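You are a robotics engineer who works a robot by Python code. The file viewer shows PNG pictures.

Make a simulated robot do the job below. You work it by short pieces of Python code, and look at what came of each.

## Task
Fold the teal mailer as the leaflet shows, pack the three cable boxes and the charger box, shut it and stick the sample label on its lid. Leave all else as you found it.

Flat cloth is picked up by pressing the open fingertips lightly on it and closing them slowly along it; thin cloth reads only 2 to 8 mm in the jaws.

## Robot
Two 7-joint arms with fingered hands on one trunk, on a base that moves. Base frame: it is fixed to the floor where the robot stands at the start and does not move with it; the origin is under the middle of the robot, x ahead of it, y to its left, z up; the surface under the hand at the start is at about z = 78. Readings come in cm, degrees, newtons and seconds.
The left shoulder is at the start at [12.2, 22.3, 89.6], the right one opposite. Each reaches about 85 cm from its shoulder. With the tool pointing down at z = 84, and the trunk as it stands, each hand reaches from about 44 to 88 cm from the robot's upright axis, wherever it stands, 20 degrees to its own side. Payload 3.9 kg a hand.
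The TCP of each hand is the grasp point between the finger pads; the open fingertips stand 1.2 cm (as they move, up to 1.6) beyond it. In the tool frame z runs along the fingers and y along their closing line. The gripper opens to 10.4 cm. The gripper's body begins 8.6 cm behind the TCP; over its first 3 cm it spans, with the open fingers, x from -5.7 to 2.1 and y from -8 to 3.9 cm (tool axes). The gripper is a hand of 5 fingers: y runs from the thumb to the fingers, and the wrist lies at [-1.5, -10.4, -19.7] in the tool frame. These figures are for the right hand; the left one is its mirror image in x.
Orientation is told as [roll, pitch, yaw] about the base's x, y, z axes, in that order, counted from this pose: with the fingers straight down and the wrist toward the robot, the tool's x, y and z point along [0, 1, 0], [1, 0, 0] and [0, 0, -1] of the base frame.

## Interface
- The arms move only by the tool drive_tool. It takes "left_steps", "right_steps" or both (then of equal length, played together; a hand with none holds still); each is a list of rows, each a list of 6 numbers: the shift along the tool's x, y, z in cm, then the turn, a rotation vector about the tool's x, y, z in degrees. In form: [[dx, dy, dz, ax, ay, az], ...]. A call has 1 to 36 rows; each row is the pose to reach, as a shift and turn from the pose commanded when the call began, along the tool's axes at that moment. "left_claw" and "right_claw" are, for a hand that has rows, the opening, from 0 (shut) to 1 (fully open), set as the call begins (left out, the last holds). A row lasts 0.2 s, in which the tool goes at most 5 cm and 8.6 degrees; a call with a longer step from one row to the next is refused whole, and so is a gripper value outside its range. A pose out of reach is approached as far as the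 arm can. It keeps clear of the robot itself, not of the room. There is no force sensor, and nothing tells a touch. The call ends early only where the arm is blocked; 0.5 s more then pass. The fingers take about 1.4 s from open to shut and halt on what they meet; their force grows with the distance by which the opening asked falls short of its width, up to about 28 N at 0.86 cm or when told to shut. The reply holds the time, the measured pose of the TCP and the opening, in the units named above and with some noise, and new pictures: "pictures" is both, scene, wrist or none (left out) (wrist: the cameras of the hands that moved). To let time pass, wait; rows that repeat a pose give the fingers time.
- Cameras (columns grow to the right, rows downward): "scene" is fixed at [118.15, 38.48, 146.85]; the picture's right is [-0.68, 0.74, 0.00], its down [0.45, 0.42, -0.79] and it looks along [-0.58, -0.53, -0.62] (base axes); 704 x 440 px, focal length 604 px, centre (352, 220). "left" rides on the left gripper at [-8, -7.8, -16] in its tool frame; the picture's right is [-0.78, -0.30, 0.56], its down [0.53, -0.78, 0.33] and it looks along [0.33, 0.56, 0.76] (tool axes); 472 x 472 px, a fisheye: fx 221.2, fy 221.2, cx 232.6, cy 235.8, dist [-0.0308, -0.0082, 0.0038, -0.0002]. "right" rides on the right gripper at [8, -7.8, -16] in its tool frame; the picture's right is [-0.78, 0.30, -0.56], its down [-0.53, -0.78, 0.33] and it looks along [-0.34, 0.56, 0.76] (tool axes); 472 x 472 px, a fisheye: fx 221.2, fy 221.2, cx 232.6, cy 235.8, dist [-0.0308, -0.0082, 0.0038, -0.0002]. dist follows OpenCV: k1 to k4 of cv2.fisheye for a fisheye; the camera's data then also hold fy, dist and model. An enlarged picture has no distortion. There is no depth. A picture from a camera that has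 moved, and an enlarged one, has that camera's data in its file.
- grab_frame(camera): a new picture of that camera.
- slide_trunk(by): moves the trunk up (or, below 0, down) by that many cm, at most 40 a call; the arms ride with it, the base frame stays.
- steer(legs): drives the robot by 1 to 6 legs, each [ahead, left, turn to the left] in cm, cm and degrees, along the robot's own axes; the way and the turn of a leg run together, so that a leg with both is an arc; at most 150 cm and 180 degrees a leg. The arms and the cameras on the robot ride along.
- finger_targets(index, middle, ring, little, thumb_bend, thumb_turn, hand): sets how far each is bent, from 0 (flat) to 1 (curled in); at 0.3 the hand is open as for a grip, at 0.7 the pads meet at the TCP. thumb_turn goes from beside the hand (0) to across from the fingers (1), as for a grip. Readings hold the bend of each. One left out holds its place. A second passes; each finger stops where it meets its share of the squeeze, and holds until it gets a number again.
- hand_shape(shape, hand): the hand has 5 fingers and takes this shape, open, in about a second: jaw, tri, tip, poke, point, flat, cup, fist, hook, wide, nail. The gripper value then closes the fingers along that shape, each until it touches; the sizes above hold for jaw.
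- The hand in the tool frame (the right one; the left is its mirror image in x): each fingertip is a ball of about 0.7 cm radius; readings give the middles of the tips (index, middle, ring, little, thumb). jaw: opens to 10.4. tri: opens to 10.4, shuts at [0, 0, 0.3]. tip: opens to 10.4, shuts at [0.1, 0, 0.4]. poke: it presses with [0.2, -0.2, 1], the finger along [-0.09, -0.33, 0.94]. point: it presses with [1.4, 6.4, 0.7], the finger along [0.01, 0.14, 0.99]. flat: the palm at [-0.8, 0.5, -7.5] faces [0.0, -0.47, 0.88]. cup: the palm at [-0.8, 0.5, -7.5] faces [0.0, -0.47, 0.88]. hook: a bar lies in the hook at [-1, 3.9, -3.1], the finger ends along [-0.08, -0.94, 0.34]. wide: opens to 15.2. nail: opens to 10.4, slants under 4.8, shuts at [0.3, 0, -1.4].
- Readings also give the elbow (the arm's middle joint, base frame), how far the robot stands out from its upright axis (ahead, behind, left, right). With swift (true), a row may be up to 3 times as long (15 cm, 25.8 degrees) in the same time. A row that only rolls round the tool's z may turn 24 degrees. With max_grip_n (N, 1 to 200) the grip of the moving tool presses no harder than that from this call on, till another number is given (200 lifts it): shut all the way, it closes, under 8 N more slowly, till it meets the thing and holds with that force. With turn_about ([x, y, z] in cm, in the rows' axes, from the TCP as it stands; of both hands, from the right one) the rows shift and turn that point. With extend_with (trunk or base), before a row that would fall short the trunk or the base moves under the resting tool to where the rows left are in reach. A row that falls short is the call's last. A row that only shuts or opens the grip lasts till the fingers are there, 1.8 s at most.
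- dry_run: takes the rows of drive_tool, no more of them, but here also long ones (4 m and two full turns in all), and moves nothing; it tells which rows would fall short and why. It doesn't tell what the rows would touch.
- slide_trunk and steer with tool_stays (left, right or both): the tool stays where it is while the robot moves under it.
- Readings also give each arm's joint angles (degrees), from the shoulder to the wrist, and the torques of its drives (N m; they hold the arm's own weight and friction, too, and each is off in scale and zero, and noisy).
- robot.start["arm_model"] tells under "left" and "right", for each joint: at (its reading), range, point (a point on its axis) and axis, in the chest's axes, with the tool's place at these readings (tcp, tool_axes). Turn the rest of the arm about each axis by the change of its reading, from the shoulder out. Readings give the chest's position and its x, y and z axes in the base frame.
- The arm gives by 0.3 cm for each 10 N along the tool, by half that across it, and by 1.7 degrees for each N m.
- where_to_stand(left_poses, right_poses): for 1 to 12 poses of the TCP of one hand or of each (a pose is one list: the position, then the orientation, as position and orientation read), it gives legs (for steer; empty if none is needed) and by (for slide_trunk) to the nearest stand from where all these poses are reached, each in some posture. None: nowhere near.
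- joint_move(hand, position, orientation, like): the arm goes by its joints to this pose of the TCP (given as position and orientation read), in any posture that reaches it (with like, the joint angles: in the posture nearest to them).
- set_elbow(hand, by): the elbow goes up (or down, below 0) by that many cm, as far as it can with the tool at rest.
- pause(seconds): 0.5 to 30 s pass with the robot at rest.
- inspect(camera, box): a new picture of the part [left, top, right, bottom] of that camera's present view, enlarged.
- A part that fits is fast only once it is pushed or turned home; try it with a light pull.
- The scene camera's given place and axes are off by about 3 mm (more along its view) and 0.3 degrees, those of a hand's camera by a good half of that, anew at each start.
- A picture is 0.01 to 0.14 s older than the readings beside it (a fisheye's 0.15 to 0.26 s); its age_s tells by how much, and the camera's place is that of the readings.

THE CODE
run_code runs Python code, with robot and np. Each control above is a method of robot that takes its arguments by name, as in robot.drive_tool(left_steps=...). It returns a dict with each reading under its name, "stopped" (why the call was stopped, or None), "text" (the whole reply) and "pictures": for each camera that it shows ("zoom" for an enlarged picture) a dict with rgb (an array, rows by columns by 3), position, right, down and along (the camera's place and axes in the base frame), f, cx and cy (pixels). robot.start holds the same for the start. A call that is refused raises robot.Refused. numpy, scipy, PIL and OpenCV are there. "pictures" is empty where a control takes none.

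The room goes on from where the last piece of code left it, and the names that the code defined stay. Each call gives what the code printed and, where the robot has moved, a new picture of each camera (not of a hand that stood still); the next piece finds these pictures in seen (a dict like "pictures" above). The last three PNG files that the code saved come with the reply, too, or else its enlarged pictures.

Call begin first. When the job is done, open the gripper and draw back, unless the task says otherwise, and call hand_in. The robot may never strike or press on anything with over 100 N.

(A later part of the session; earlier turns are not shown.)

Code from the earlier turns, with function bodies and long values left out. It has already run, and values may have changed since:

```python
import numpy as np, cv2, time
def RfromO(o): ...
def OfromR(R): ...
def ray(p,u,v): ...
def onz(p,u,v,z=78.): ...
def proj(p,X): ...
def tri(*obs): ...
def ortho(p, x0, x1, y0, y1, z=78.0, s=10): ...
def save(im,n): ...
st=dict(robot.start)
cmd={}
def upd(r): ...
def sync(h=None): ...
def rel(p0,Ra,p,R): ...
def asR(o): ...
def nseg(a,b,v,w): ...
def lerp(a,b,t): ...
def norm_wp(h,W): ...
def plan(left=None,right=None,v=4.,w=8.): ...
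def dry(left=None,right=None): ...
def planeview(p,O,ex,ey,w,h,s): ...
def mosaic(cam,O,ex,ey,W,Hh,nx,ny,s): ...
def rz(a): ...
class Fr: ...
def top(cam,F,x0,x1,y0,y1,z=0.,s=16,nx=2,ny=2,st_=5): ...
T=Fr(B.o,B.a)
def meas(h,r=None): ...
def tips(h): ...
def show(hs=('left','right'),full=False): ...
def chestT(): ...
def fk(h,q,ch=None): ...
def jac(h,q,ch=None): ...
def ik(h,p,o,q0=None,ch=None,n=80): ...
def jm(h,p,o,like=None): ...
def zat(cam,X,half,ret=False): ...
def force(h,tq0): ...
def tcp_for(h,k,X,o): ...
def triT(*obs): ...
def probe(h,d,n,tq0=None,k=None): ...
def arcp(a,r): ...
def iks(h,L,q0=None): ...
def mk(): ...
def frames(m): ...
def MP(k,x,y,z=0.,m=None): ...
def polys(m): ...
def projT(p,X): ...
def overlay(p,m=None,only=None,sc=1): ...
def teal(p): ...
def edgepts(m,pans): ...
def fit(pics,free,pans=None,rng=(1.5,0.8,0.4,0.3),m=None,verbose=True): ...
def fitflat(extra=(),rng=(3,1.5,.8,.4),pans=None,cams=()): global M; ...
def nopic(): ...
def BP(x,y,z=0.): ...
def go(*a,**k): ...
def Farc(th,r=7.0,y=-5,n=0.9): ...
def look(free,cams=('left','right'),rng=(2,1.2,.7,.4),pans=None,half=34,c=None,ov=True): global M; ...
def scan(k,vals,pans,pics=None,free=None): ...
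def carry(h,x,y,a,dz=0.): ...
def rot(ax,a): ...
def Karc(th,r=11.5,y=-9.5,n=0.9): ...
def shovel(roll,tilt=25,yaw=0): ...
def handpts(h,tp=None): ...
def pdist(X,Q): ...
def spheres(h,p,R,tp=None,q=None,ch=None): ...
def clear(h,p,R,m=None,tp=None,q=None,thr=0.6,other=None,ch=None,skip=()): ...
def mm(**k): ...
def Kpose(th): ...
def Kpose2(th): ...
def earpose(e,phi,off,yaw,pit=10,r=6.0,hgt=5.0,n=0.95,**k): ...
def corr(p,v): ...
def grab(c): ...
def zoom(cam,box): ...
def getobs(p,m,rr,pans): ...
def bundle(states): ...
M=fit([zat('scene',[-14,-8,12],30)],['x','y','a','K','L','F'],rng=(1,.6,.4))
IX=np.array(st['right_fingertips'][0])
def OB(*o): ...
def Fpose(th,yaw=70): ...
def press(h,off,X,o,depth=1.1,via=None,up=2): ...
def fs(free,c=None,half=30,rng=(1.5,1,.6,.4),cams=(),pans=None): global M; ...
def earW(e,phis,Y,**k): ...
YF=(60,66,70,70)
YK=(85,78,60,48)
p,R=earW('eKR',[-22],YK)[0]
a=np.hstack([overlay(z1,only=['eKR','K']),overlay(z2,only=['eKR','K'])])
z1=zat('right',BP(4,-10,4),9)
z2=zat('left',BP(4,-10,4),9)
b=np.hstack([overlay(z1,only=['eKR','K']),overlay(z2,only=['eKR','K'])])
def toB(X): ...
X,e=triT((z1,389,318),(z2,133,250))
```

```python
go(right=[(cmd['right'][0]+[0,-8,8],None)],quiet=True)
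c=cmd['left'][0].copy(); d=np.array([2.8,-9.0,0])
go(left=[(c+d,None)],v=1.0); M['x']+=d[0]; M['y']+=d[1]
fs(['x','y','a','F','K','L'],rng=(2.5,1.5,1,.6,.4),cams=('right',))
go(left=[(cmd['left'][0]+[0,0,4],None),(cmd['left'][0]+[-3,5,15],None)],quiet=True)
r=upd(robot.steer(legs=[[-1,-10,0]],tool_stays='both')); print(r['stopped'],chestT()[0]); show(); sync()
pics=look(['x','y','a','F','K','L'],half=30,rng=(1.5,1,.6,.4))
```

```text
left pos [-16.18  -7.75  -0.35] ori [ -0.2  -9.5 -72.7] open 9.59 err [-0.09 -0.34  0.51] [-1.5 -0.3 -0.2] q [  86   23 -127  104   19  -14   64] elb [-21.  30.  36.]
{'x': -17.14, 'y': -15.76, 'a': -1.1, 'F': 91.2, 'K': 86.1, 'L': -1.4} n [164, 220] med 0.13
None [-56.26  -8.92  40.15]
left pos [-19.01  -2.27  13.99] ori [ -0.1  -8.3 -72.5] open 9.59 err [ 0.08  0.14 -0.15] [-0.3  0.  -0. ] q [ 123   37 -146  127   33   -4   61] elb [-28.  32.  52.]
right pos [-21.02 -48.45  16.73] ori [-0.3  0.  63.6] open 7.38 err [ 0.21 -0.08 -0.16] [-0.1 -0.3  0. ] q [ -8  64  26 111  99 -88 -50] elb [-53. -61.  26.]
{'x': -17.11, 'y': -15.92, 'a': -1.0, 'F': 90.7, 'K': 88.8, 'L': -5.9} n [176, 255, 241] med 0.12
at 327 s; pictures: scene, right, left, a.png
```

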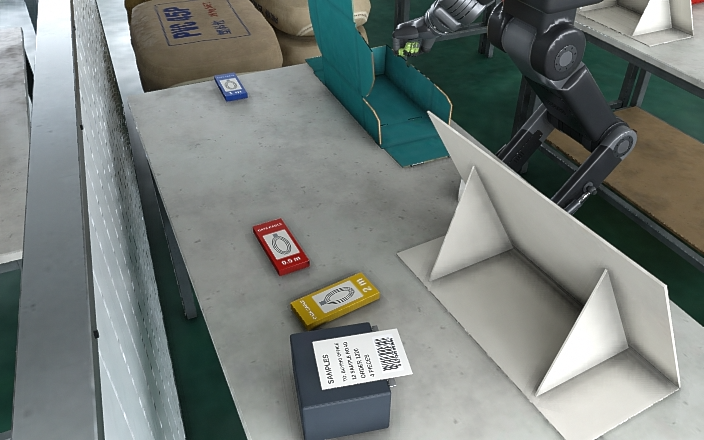

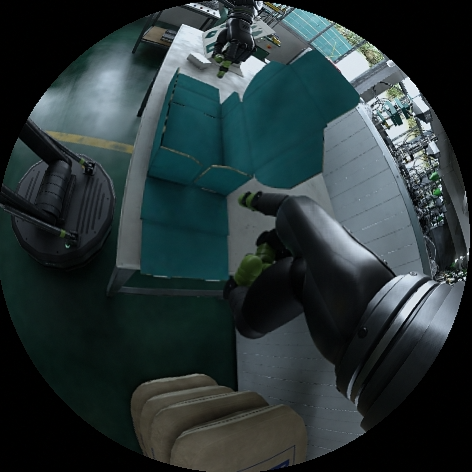

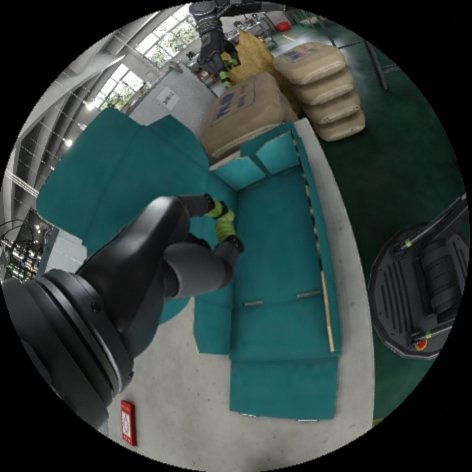

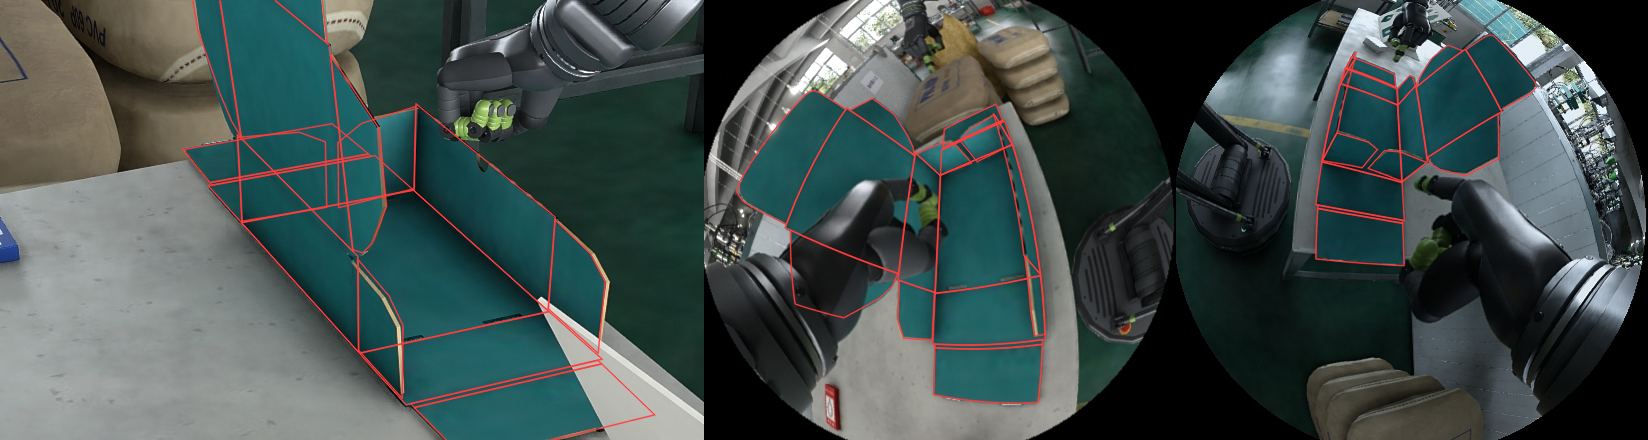

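```python
go(left=[([-17,16,15],[0,0,-70])],quiet=True)
q,e,pts=ik('left',[-17,16,15],[0,0,-70],[40,50,-35,100,85,-75,-40]); print(q,pts[3])
jm('left',[-17,16,15],[0,0,-70],like=q)
r=upd(robot.steer(legs=[[-1,-7,0]])); print(r['stopped'],chestT()[0]); sync()
upd(robot.hand_shape(shape='poke',hand='left')); upd(robot.hand_shape(shape='point',hand='right'))
def fing(h,n=6,tol=0.025,**k):
    names=['index','middle','ring','little','thumb_bend','thumb_turn']
    for i in range(n):
        upd(robot.finger_targets(hand=h,**k))
        if all(abs(st[h+'_bend'][names.index(a)]-b)<tol for a,b in k.items()): break
    print(h,st[h+'_bend'],st[h+'_fingertips'])
fing('left',index=0.12); print(st['right_fingertips'])
IXL=np.array(st['left_fingertips'][0]); PR=np.array(st['right_fingertips'][0])
Rp=tcp_for('right',PR,BP(0.3,0,1),OB(0,-5,60)); clear('right',*Rp,skip=('base','table'))
def earW(e,phis,Y,h='left',off=None):
    sx=1 if e[1]=='K' else -1; s=1 if e[2]=='L' else -1
    return [tcp_for(h,IXL if off is None else off,MP(e,sx*(8.5+4.6),s*(12.55+6.0),-0.95,mm(**{e:ph},F=90,K=90)),OB(0,0,-s*np.interp(ph,[0,45,90,130],Y))) for ph in phis]
for e,Y in(('eFL',YF),('eKL',YK)):
    q=None
    for ph in(-20,45,90,132): q=clear('left',*earW(e,[ph],Y)[0],m=mm(**{e:max(ph,0)}),q=q,other=('right',*Rp))
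nopic()
```

```text
[ 37.87  68.86 -35.82 117.75  95.24 -67.92 -33.19] [-43.61  43.64  30.15]
left pos [-16.95  16.02  14.96] ori [  0.1   0.  -70.4] open 9.59 err [ 0.05  0.02 -0.04] [ 0.  -0.1 -0.4] q [ 36  69 -35 118  95 -68 -34] elb [-44.  44.  30.]
None [-57.29 -16.2   40.13]
left [0.14, 0.93, 0.95, 0.96, 1.0, 1.0] [[-0.9, 7.8, -0.81], [0.81, -0.41, -4.73], [2.5, -0.65, -5.45], [3.72, -0.93, -6.23], [-0.57, -0.29, -4.08]]
[[1.29, 5.98, 0.23], [-1.03, -0.69, -5.75], [-2.45, -0.97, -6.37], [-3.78, -0.99, -6.72], [1.77, 3.15, -2.75]]
[-18.8 -21.7   0.7] q [ 18  31 -40 117  43 -64 -11]  
[-31.2   9.4   4. ] q [  5  91 -45 135  70 -25 -17]  
[-23.9   9.2   4. ] q [ 15  75 -38 122  85 -46 -36]  eFL:idxT+0.1
[-21.1   5.3   4. ] q [ 23  63 -40 118  80 -56 -34]  eFL:idxT+0.1
[-22.   1.   4.] q [ 26  59 -45 122  72 -58 -25]  eFL:idxT+0.0,idx+0.4
[-5.   9.6  4. ] q [ 51  42 -48  71  94 -78 -73]  
[-12.5   9.3   4. ] q [ 39  56 -46  95  93 -67 -57]  eKL:idxT-0.0,idx+0.4
[-17.4   4.8   4. ] q [ 31  62 -48 115  74 -53 -21]  eKL:idxT+0.1
[-18.   -0.3   4. ] q [ 31  55 -51 122  52 -57   7]  eKL:idxT+0.1
at 344 s; pictures: scene, right, left
```

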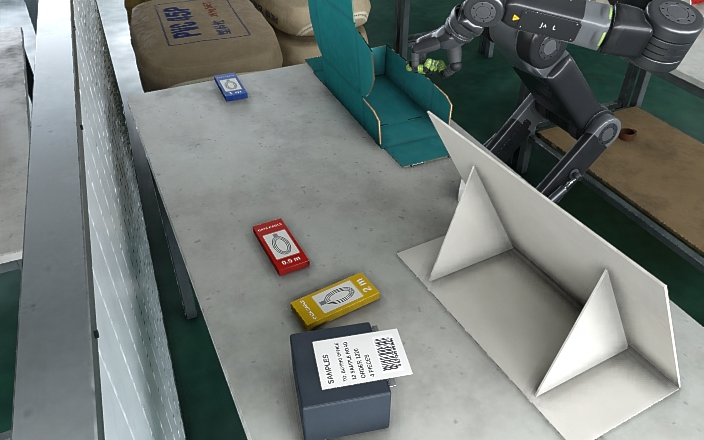

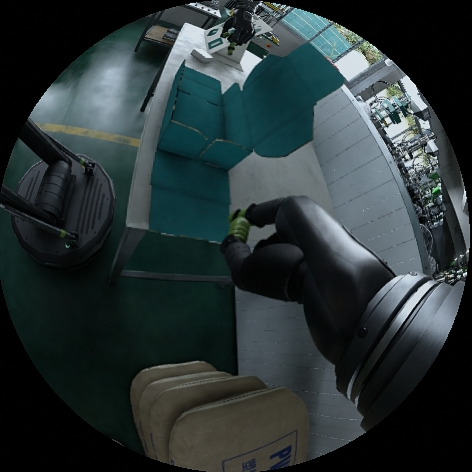

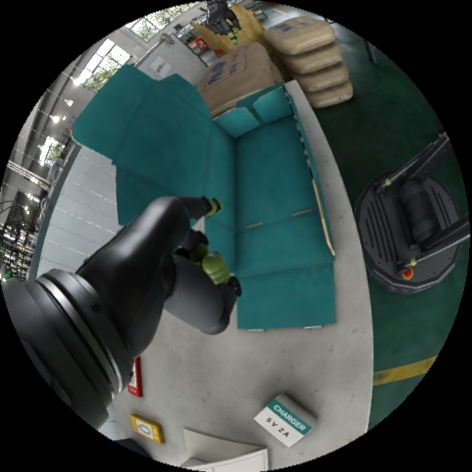

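```python
fs(['x','y','a','F'],cams=('left','right'))
oR=OB(0,-5,60)
tqR=press('right',PR,BP(0.3,2,0),oR,depth=1.3,up=0,via=[tcp_for('right',PR,BP(-2,-14,16),oR),tcp_for('right',PR,BP(0,2,13),oR)])
p,R=earW('eFL',[-18],YF)[0]
go(left=[(p+[5,8,4],R),(p+[1,7,0.5],R),(p,R)],v=3,quiet=True)
go(left=earW('eFL',[0,15,30,45,60,75],YF),v=1.2,quiet=True)
M['eFL']=75; fs(['x','y','a','F'],cams=('left',))
go(left=earW('eFL',[90,102,114,124,132],YF),v=1.2,quiet=True)
M['eFL']=130; pics=fs(['x','y','a','F'],cams=('left',)); a=overlay(zat('scene',BP(-3,9,4),13),only=['eFL','F'])
go(left=earW('eFL',[120,105,90,75],YF),v=1.2,quiet=True)
M['eFL']=95; fs(['x','y','a','F'],cams=('left',)); b=overlay(zat('scene',BP(-3,9,4),13),only=['eFL','F'])
save(np.hstack([a,b]),'a.png')
```

```text
{'x': -17.13, 'y': -16.01, 'a': -1.2, 'F': 90.2} n [172, 250, 234] med 0.13
press right [-0.4 -2.   9.2] [0.06 0.2  0.63] [0.26, 1.0, 1.0, 1.0, 0.99, 0.87] [18.6, 29.6, -42.8, 115.1, 41.0, -61.8, -9.5]
{'x': -16.88, 'y': -15.86, 'a': -1.1, 'F': 93.6} n [167, 193] med 0.15
{'x': -16.93, 'y': -15.73, 'a': -1.2, 'F': 92.4} n [149, 201] med 0.1
{'x': -16.96, 'y': -15.77, 'a': -1.2, 'F': 91.4} n [157, 193] med 0.11
at 361 s; pictures: scene, right, left, a.png
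```

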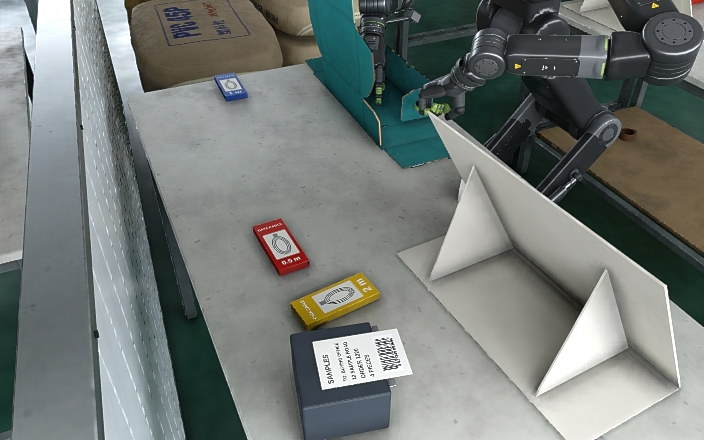

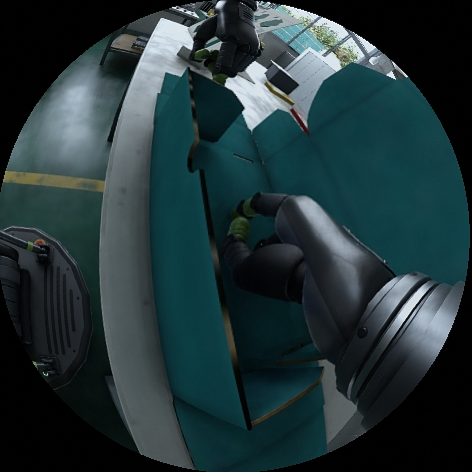

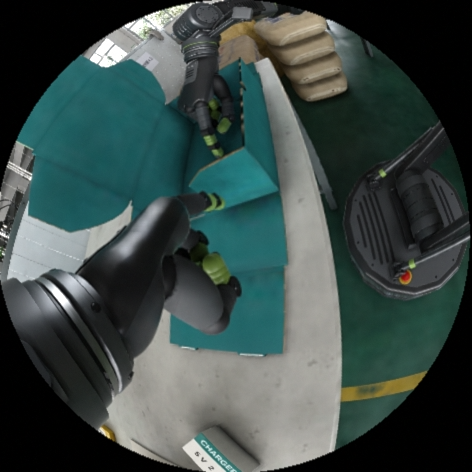

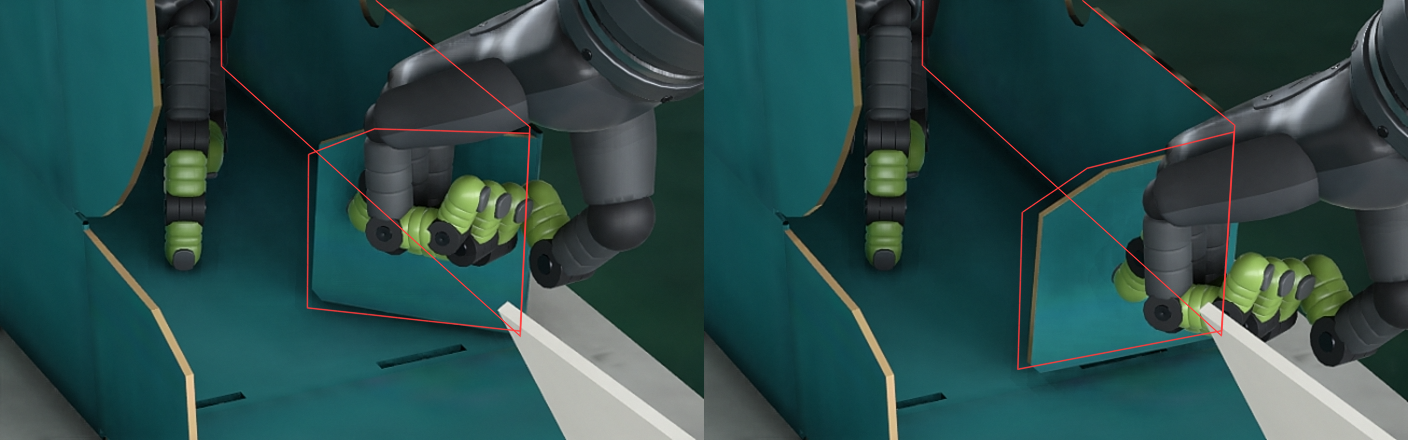

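```python
p,R=earW('eKL',[-22],YK)[0]
go(left=[tcp_for('left',IXL,BP(-2,23.5,5),OB(0,0,-72)),tcp_for('left',IXL,BP(11.5,23.5,5),R),(p,R)],v=3,quiet=True)
go(left=earW('eKL',[0,15,30,45,60,75],YK),v=1.2,quiet=True)
M['eKL']=75; fs(['x','y','a','K','L'],cams=('left',))
go(left=earW('eKL',[90,102,114,124,132],YK),v=1.2,quiet=True)
M['eKL']=130; M['K']=84; pics=fs(['x','y','a','K','L'],cams=('left',)); a=overlay(zat('scene',BP(3,9,4),13),only=['eKL','K'])
go(left=earW('eKL',[120,105,90,75],YK),v=1.2,quiet=True)
go(left=[tcp_for('left',IXL,BP(0,25,12),OB(0,0,-70))],quiet=True)
M['eKL']=95; fs(['x','y','a','K','L'],cams=('left',)); b=overlay(zat('scene',BP(3,9,4),13),only=['eKL','K'])
save(np.hstack([a,b]),'a.png')
```

```text
{'x': -16.84, 'y': -15.7, 'a': -1.2, 'K': 96.2, 'L': -6.4} n [125, 189] med 0.1
{'x': -16.88, 'y': -15.65, 'a': -1.2, 'K': 94.4, 'L': -5.5} n [124, 189] med 0.1
{'x': -17.4, 'y': -15.29, 'a': -1.8, 'K': 91.2, 'L': -3.1} n [130, 236] med 0.13
at 373 s; pictures: scene, right, left, a.png
```

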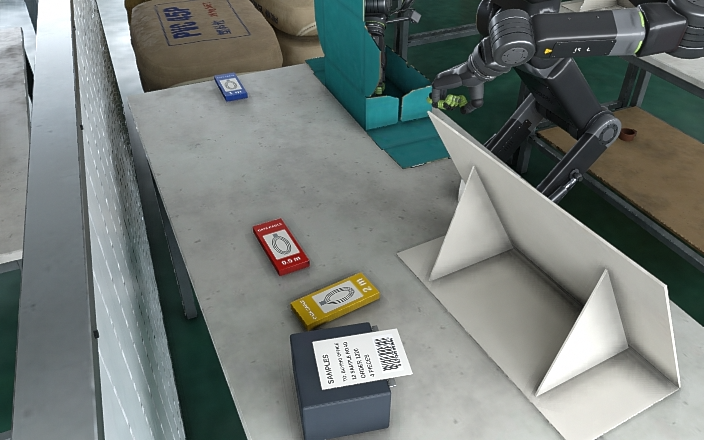

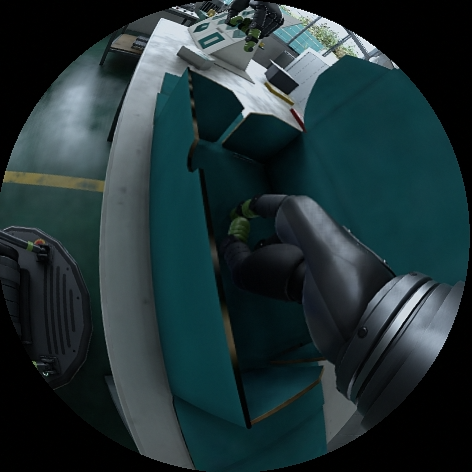

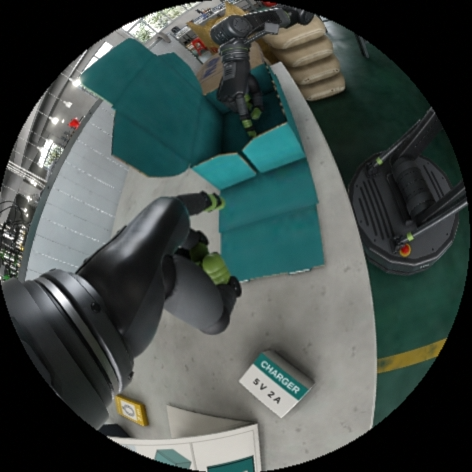

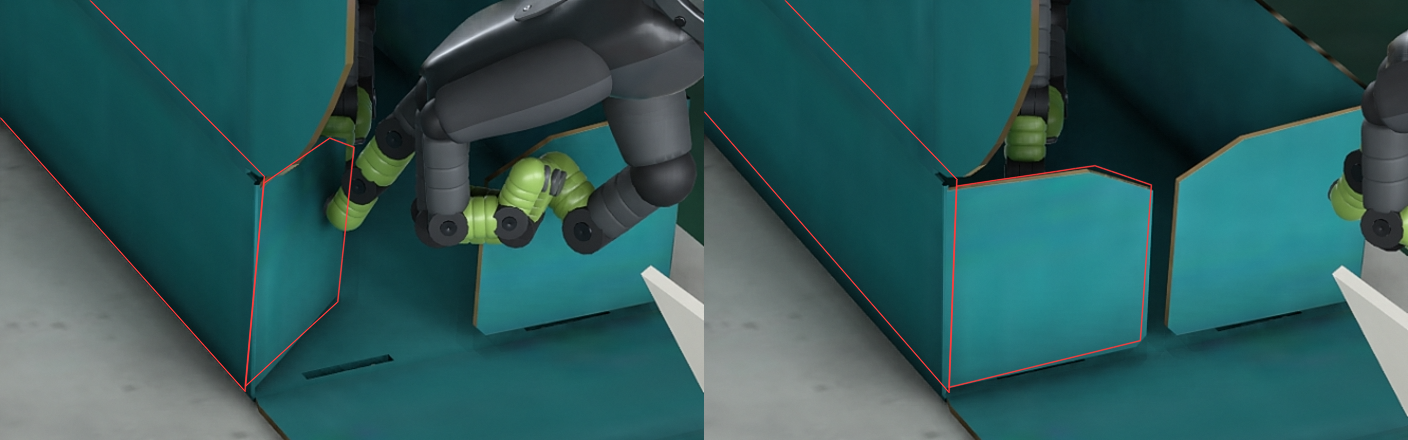

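```python
go(right=[(cmd['right'][0]+[0.8,-1.3,0],None)],v=0.7,quiet=True)
go(right=[(cmd['right'][0]+[0,0,4],None),tcp_for('right',PR,BP(-1,0,14),oR),tcp_for('right',PR,BP(-2,-24,16),OB(0,-5,80))],v=3,quiet=True)
upd(robot.hand_shape(shape='flat',hand='right')); upd(robot.hand_shape(shape='point',hand='left')); upd(robot.pause(seconds=1.5))
print(st['right_fingertips'],st['left_fingertips'])
M['x']+=0.8; M['y']-=1.3; M['K']=90; M['L']=-2
pics=look(['x','y','a','F','K','L','wR','wL'],half=30,rng=(1.5,1,.6,.4))
PL=np.array(st['left_fingertips'][0]); FR=np.array(st['right_fingertips'][1])
def sidepose(h,off,S,b,o,r=6.2,x=0.,n=0.95):
    c='L' if h=='left' else 'R'; s=1 if h=='left' else -1
    m=mm(**{'S'+c:S,'s'+c:b/2,'i'+c:b/2}); return tcp_for(h,off,MP('i'+c,x,s*(21.75+r),-n,m),o),m
Lp=tcp_for('left',PL,BP(0.3,0.5,1),OB(0,-5,-55))
q=None
for S,b,pit in((-3,0,-15),(15,8,-15),(45,22,-12),(90,25,-8),(90,60,-4),(90,100,0)):
    (p,R),m=sidepose('right',FR,S,b,OB(0,pit,85)); q=clear('right',p,R,m=m,q=q,other=('left',*Lp))
clear('left',*Lp,m=m,skip=('base','table'))
```

```text
[[1.11, 9.33, -1.99], [-1.08, 10.7, -1.83], [-3.34, 9.73, -2.39], [-5.54, 7.65, -3.61], [4.06, 5.57, -4.73]] [[-1.37, 6.25, 0.07], [1.0, -0.63, -5.7], [2.5, -1.03, -6.23], [3.59, -1.04, -6.59], [-1.75, 3.06, -2.7]]
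{'x': -16.48, 'y': -17.37, 'a': -0.7, 'F': 91.0, 'K': 92.4, 'L': -3.6, 'wR': 2.3, 'wL': -0.4} n [138, 229, 205] med 0.13
[-18.9 -55.   -6.1] q [  15   49  -14   63  104  -86 -106]  iR:mid-0.5,ringT-0.3,midT+0.0
[-18.8 -54.6  -0.4] q [ 12  55 -13  74 109 -85 -97]  iR:midT+0.1,ringT+0.3,mid+0.3
[-18.8 -49.6   8. ] q [ 12  62 -12  94 111 -80 -79]  iR:midT+0.1
[-18.7 -38.4  12. ] q [ 27  59 -26 111 100 -73 -54]  iR:midT+0.0
[-18.7 -35.3  10.5] q [ 33  57 -36 114  93 -71 -46]  iR:midT+0.0
[-18.7 -33.9   7.1] q [ 36  55 -45 113  86 -69 -44]  iR:idxT+0.0,midT+0.0,ringT+0.4
[-18.6 -11.    0.5] q [ 27  37 -54 117  40 -57   4]
at 382 s; pictures: scene, right, left, a.png
```

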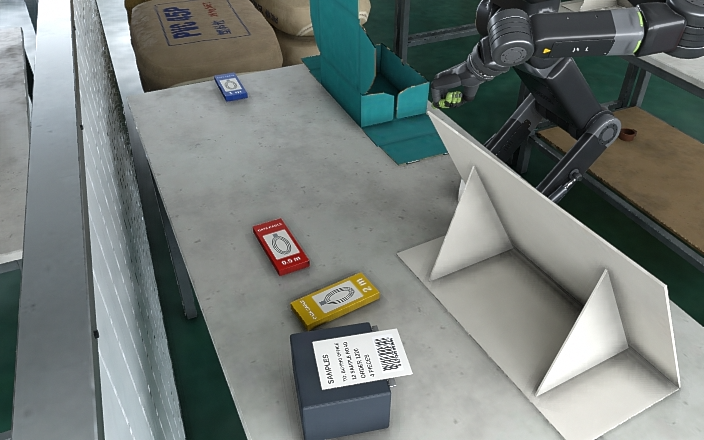

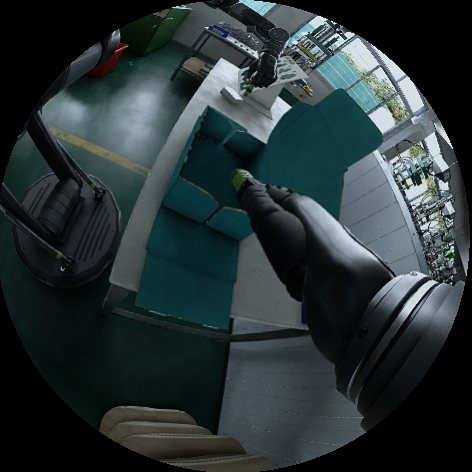

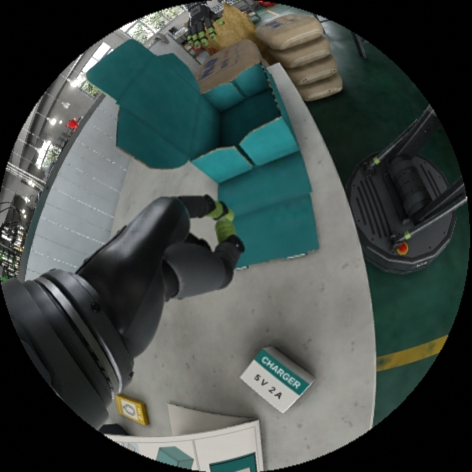

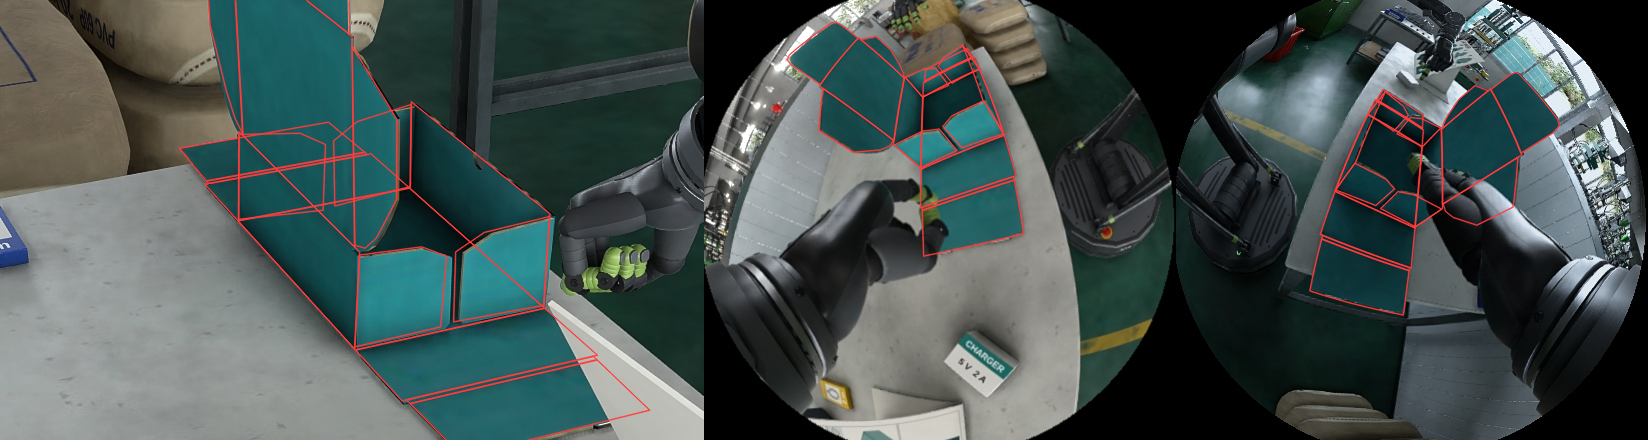

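```python
oL=OB(0,-5,-55)
tqL=press('left',PL,BP(0.3,0.5,0),oL,depth=1.25,up=0,via=[tcp_for('left',PL,BP(-1,14,15),oL),tcp_for('left',PL,BP(0,1,13),oL)])
go(right=[tcp_for('right',FR,BP(0,-32,14),OB(0,0,85))],quiet=True)
s1=zoom('scene',[130,0,400,110]); s2=zoom('right',[80,280,340,470])
save(np.hstack([s1['rgb'],s2['rgb'][:440]]) if s1['rgb'].shape[0]==440 else s1['rgb'],'a.png'); print(s1['rgb'].shape,s2['rgb'].shape)
```

```text
press left [-1.9  3.5 12.8] [-0.04  0.09  0.65] [0.28, 1.0, 1.0, 1.0, 0.98, 0.87] [27.5, 39.1, -56.0, 116.1, 40.0, -52.5, 4.4]
(440, 704, 3) (472, 472, 3)
at 390 s; pictures: scene, right, left, a.png
```

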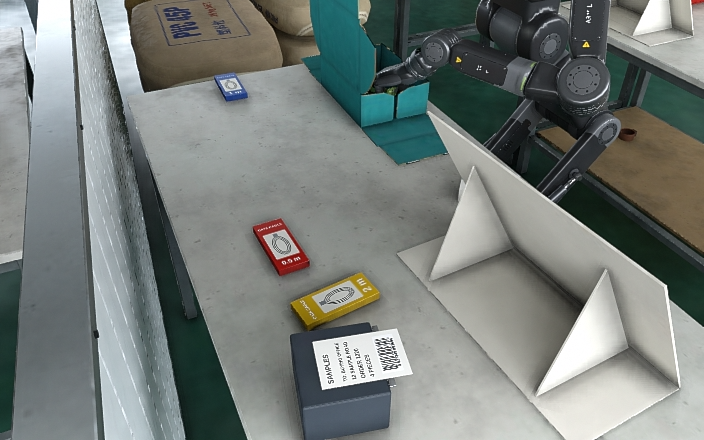

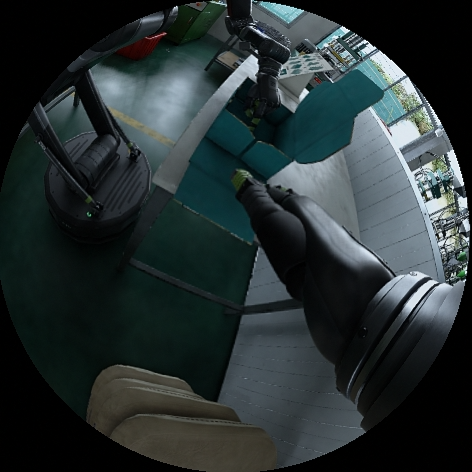

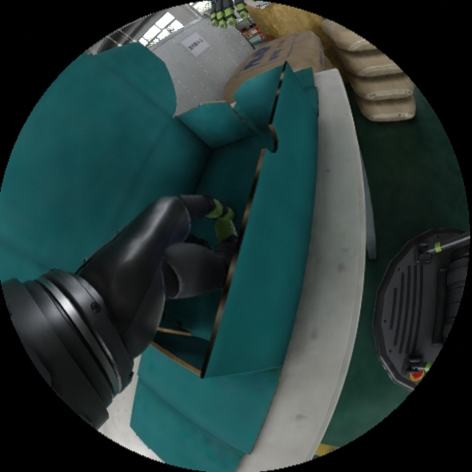

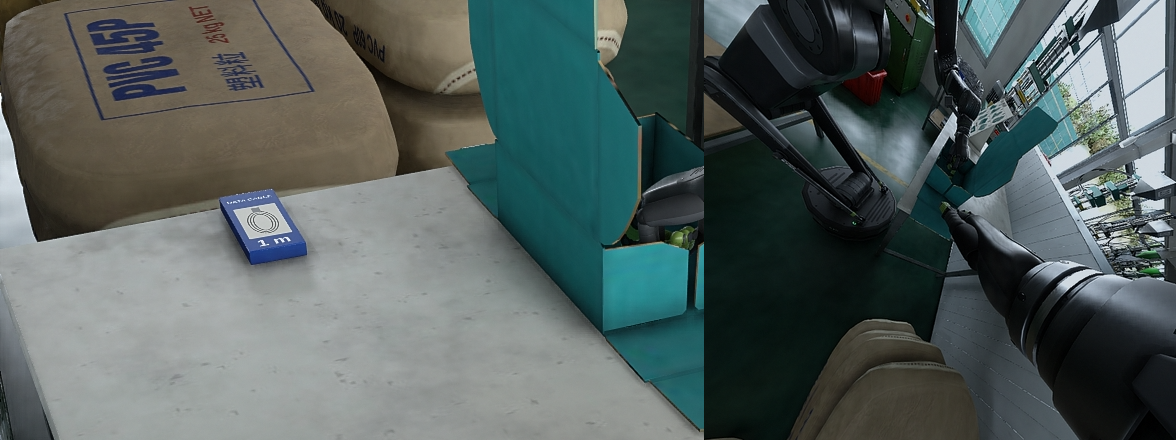

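```python
print(T.inv(onz(s2,166,322,0)),T.inv(onz(s2,190,365,60)))
o=OB(0,-10,40)
go(right=[tcp_for('right',FR,BP(1,-20,22),OB(0,-10,60)),tcp_for('right',FR,BP(5,-7,21),o)],quiet=True)
go(right=[tcp_for('right',FR,BP(12.5,-7,20.5),o)],v=1.0,quiet=True)
go(right=[tcp_for('right',FR,BP(5,-7,21),o)],v=0.8,quiet=True)
go(right=[tcp_for('right',FR,BP(0,-22,20),OB(0,-10,70)),tcp_for('right',FR,BP(0,-33,8),OB(0,-10,85))],quiet=True)
M['K']=87; M['L']=-4
pics=look(['x','y','a','K','L'],half=30,rng=(1.5,1,.6,.4),cams=('right',))
```

```text
[ -8.92 -87.04 -78.  ] [ -7.67 -84.7  -18.  ]
{'x': -16.59, 'y': -17.0, 'a': -0.6, 'K': 80.7, 'L': -1.2} n [148, 164] med 0.09
at 399 s; pictures: scene, right, left, a.png
```

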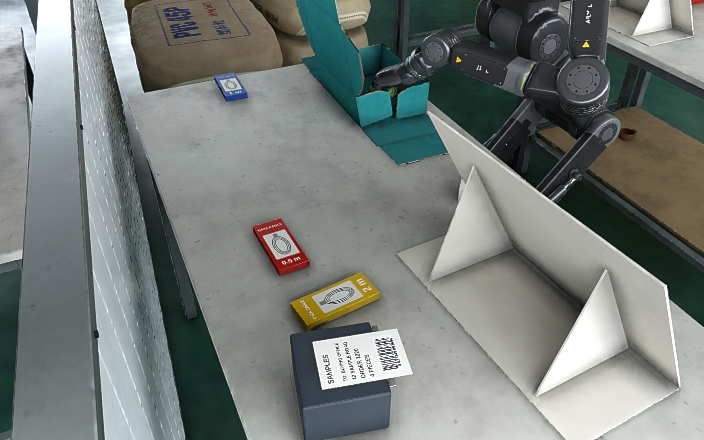

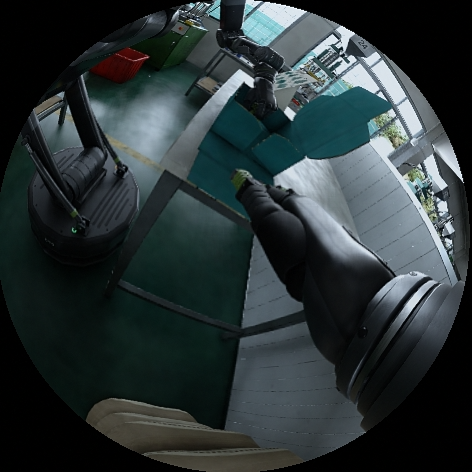

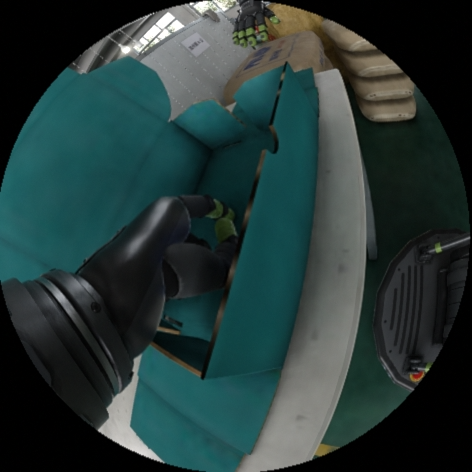

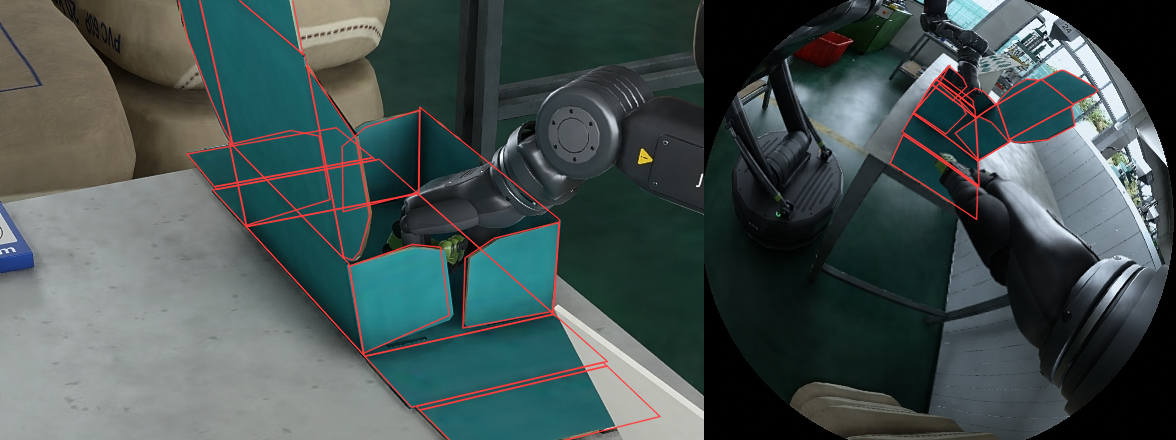

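```python
o=OB(0,-15,85)
go(right=[tcp_for('right',FR,BP(0,-32.5,3),o),tcp_for('right',FR,BP(0,-32.2,-1.7),o)],v=2,quiet=True)
go(right=[tcp_for('right',FR,BP(0,-28.3,-1.7),o)],v=1.2)
a=zat('right',BP(0,-29,0),7)['rgb']
def spath(h,off,L,yaw):
    return [sidepose(h,off,S,b,OB(0,pit,yaw),r=r)[0] for S,b,pit,r in L]
go(right=spath('right',FR,[(2,0,-15,6.5),(8,3,-15,6.3),(18,8,-15,6.2),(30,15,-14,6.2),(45,22,-12,6.2)],85),v=1.2)
M.update(SR=45,sR=10,iR=10)
pics=look([],half=30,c=BP(0,-15,8),cams=('left','right')); save(a,'b.png')
```

```text
right pos [-18.84 -54.79  -6.25] ori [ -0.  -14.7  84.3] open 0.0 err [ 0.08  0.22 -0.01] [-0.3  0.  -0.1] q [  14   49  -13   64  104  -86 -105] elb [-47. -63.  19.]
right pos [-18.71 -49.04   8.03] ori [  0.2 -12.   84.6] open 0.0 err [0.17 0.2  0.04] [0.  0.2 0.2] q [ 11  59  -8  95 107 -83 -77] elb [-49. -66.  24.]
at 407 s; pictures: scene, right, a.png, b.png
```

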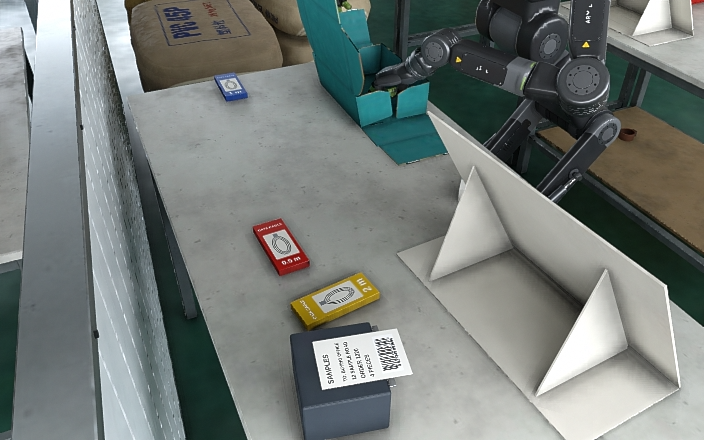

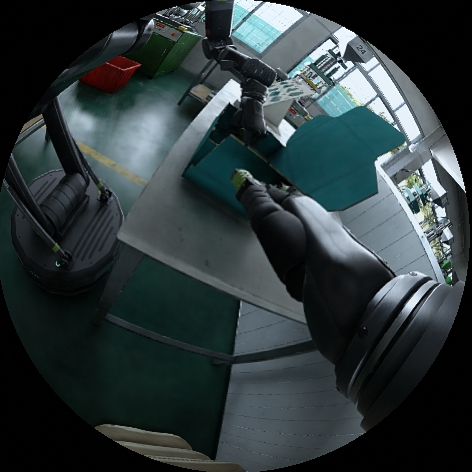

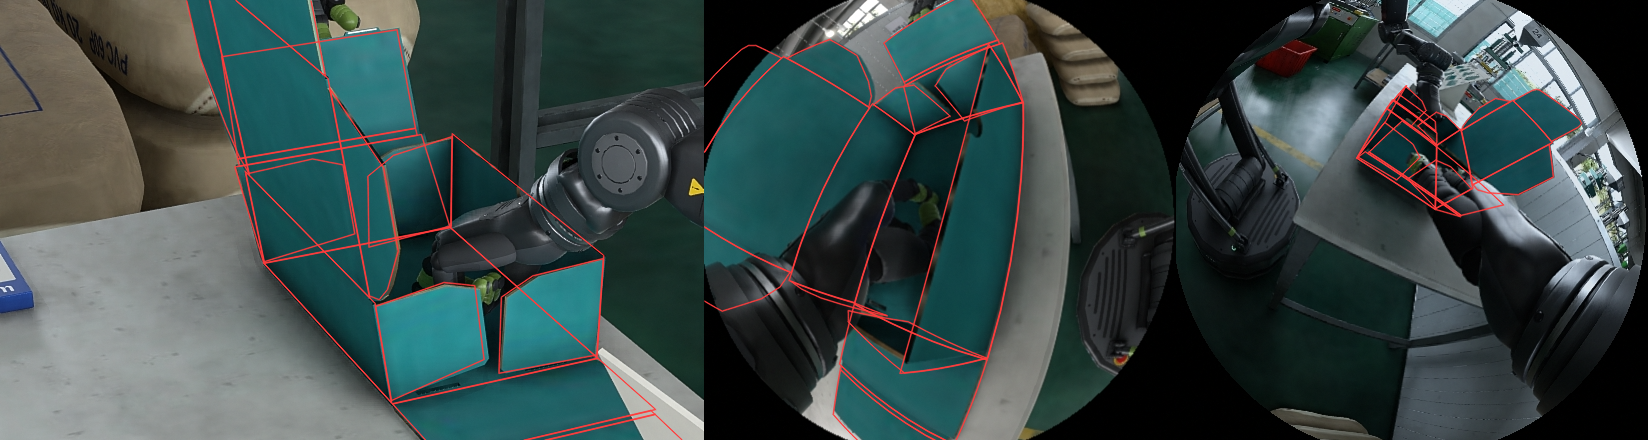

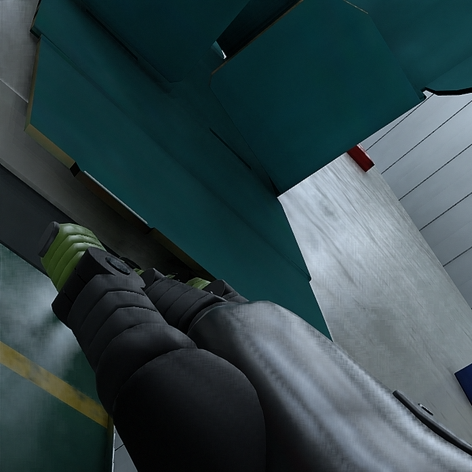

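```python
go(right=spath('right',FR,[(58,24,-11,6.2),(70,25,-10,6.2),(80,25,-9,6.2),(90,25,-8,6.2),(90,40,-6,6.2),(90,55,-4,6.2)],85),v=1.2)
M.update(SR=90,sR=27,iR=27)
pics=look([],half=22,c=BP(0,-8,8),cams=('left','right')); show(['left'])
```

```text
right pos [-18.75 -34.89  10.89] ori [-0.1 -4.5 84.2] open 0.0 err [ 0.02  0.39 -0.05] [ 0.5 -0.1 -0.2] q [ 26  50 -24 115  88 -80 -46] elb [-42. -63.  21.]
left pos [-18.5  -10.96   0.07] ori [ -0.1  -6.7 -55.6] open 0.03 err [ 0.05 -0.01  0.74] [-1.5 -0.9  0.1] q [ 27  39 -56 116  40 -52   4] elb [-41.  26.  17.]
at 411 s; pictures: scene, right, left, a.png
```

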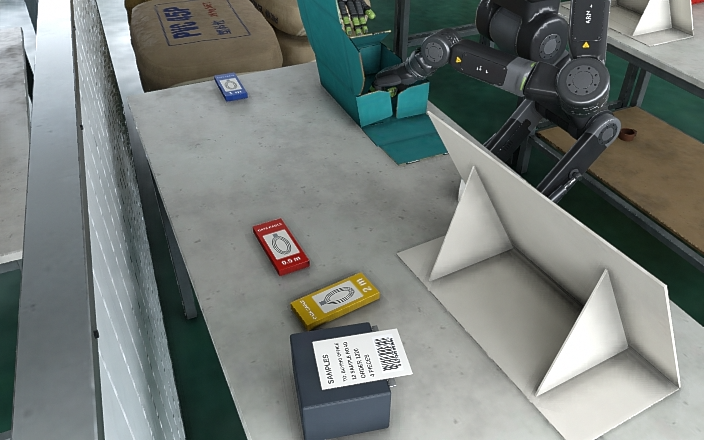

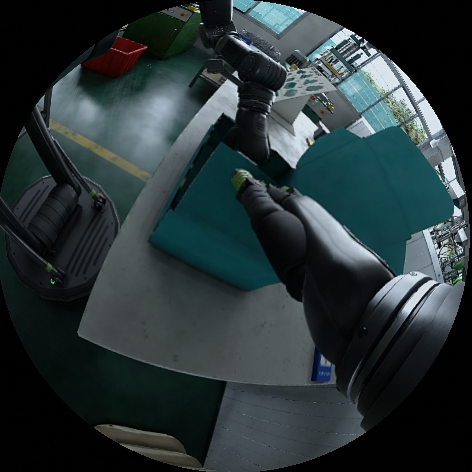

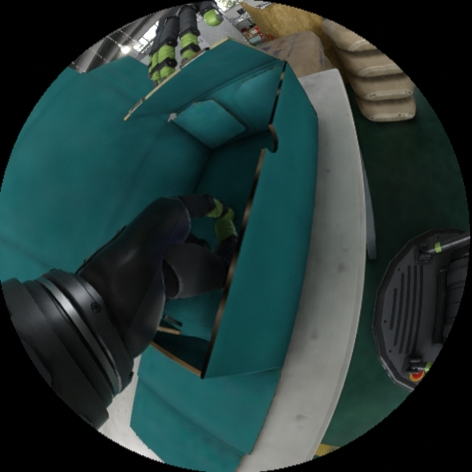

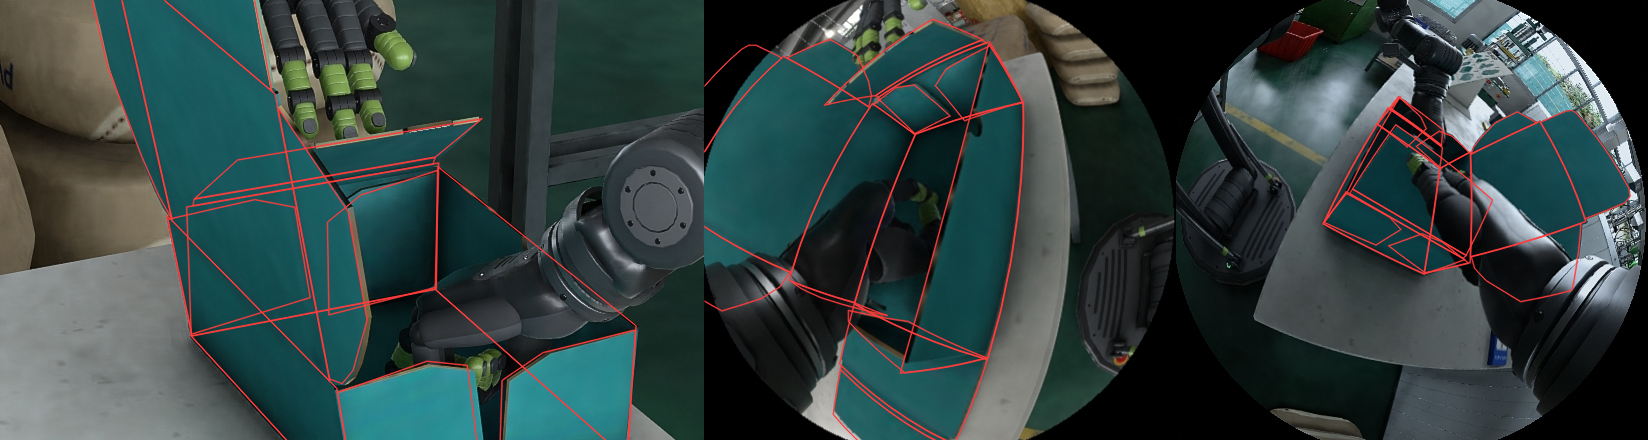

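```python
tq=np.array(st['right_joint torques'])
for L in ([(90,70,-2,6.2),(90,85,0,6.2)],[(90,97,4,6.1)],[(90,110,8,6.0)]):
    go(right=spath('right',FR,L,85),v=1.0,quiet=True); print(force('right',tq).round(1),meas('right')[0]-cmd['right'][0])
M.update(SR=90,sR=55,iR=55)
pics=look([],half=22,c=BP(0,-8,8),cams=('left','right'))
```

```text
[-2.4 -3.2  0.9] [0.18 0.38 0.02]
[-2.6 -1.7 -0.3] [ 0.1   0.4  -0.02]
[-3.  -1.6 -1.5] [0.22 0.4  0.03]
at 414 s; pictures: scene, right, a.png
```

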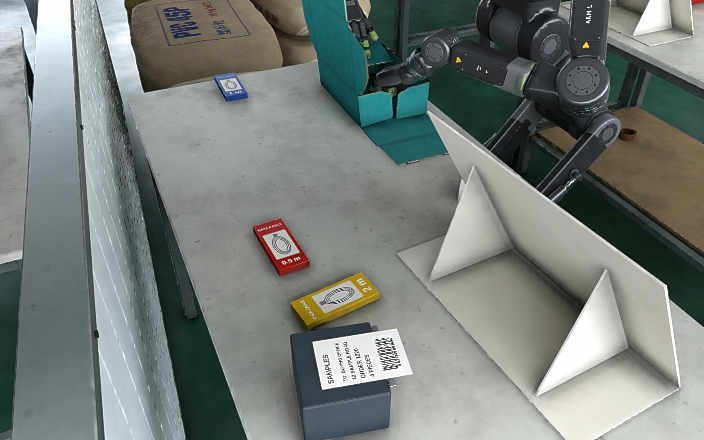

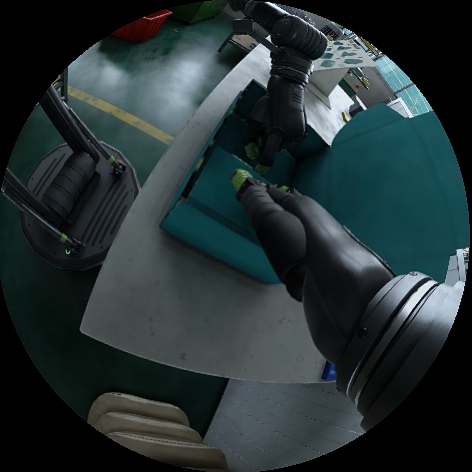

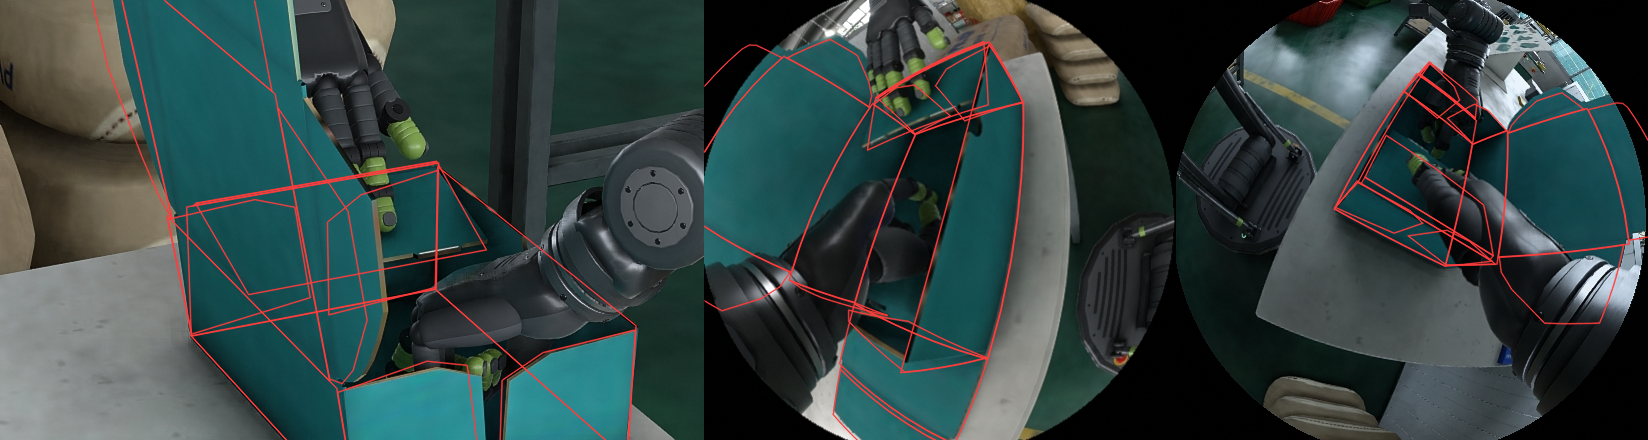

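```python
go(right=spath('right',FR,[(90,118,12,5.9),(90,126,16,5.8)],85),v=1.0,quiet=True)
a=overlay(zat('scene',BP(0,-8,6),16),mm(sR=63,iR=63),only=['SR','iR'])
go(right=spath('right',FR,[(90,110,8,6.0),(90,90,2,6.2),(88,70,-2,6.2),(78,55,-5,6.2),(65,48,-8,6.2),(50,42,-10,6.2),(42,38,-10,6.2)],85),v=1.3,quiet=True)
M.update(SR=56,sR=27,iR=27,K=86)
pics=look(['x','y','a','K','L'],half=22,c=BP(0,-8,8),cams=('left','right')); save(a,'b.png')
```

```text
{'x': -16.44, 'y': -17.26, 'a': -0.4, 'K': 87.4, 'L': -2.9} n [85, 121, 164] med 0.16
at 419 s; pictures: scene, right, a.png, b.png
```

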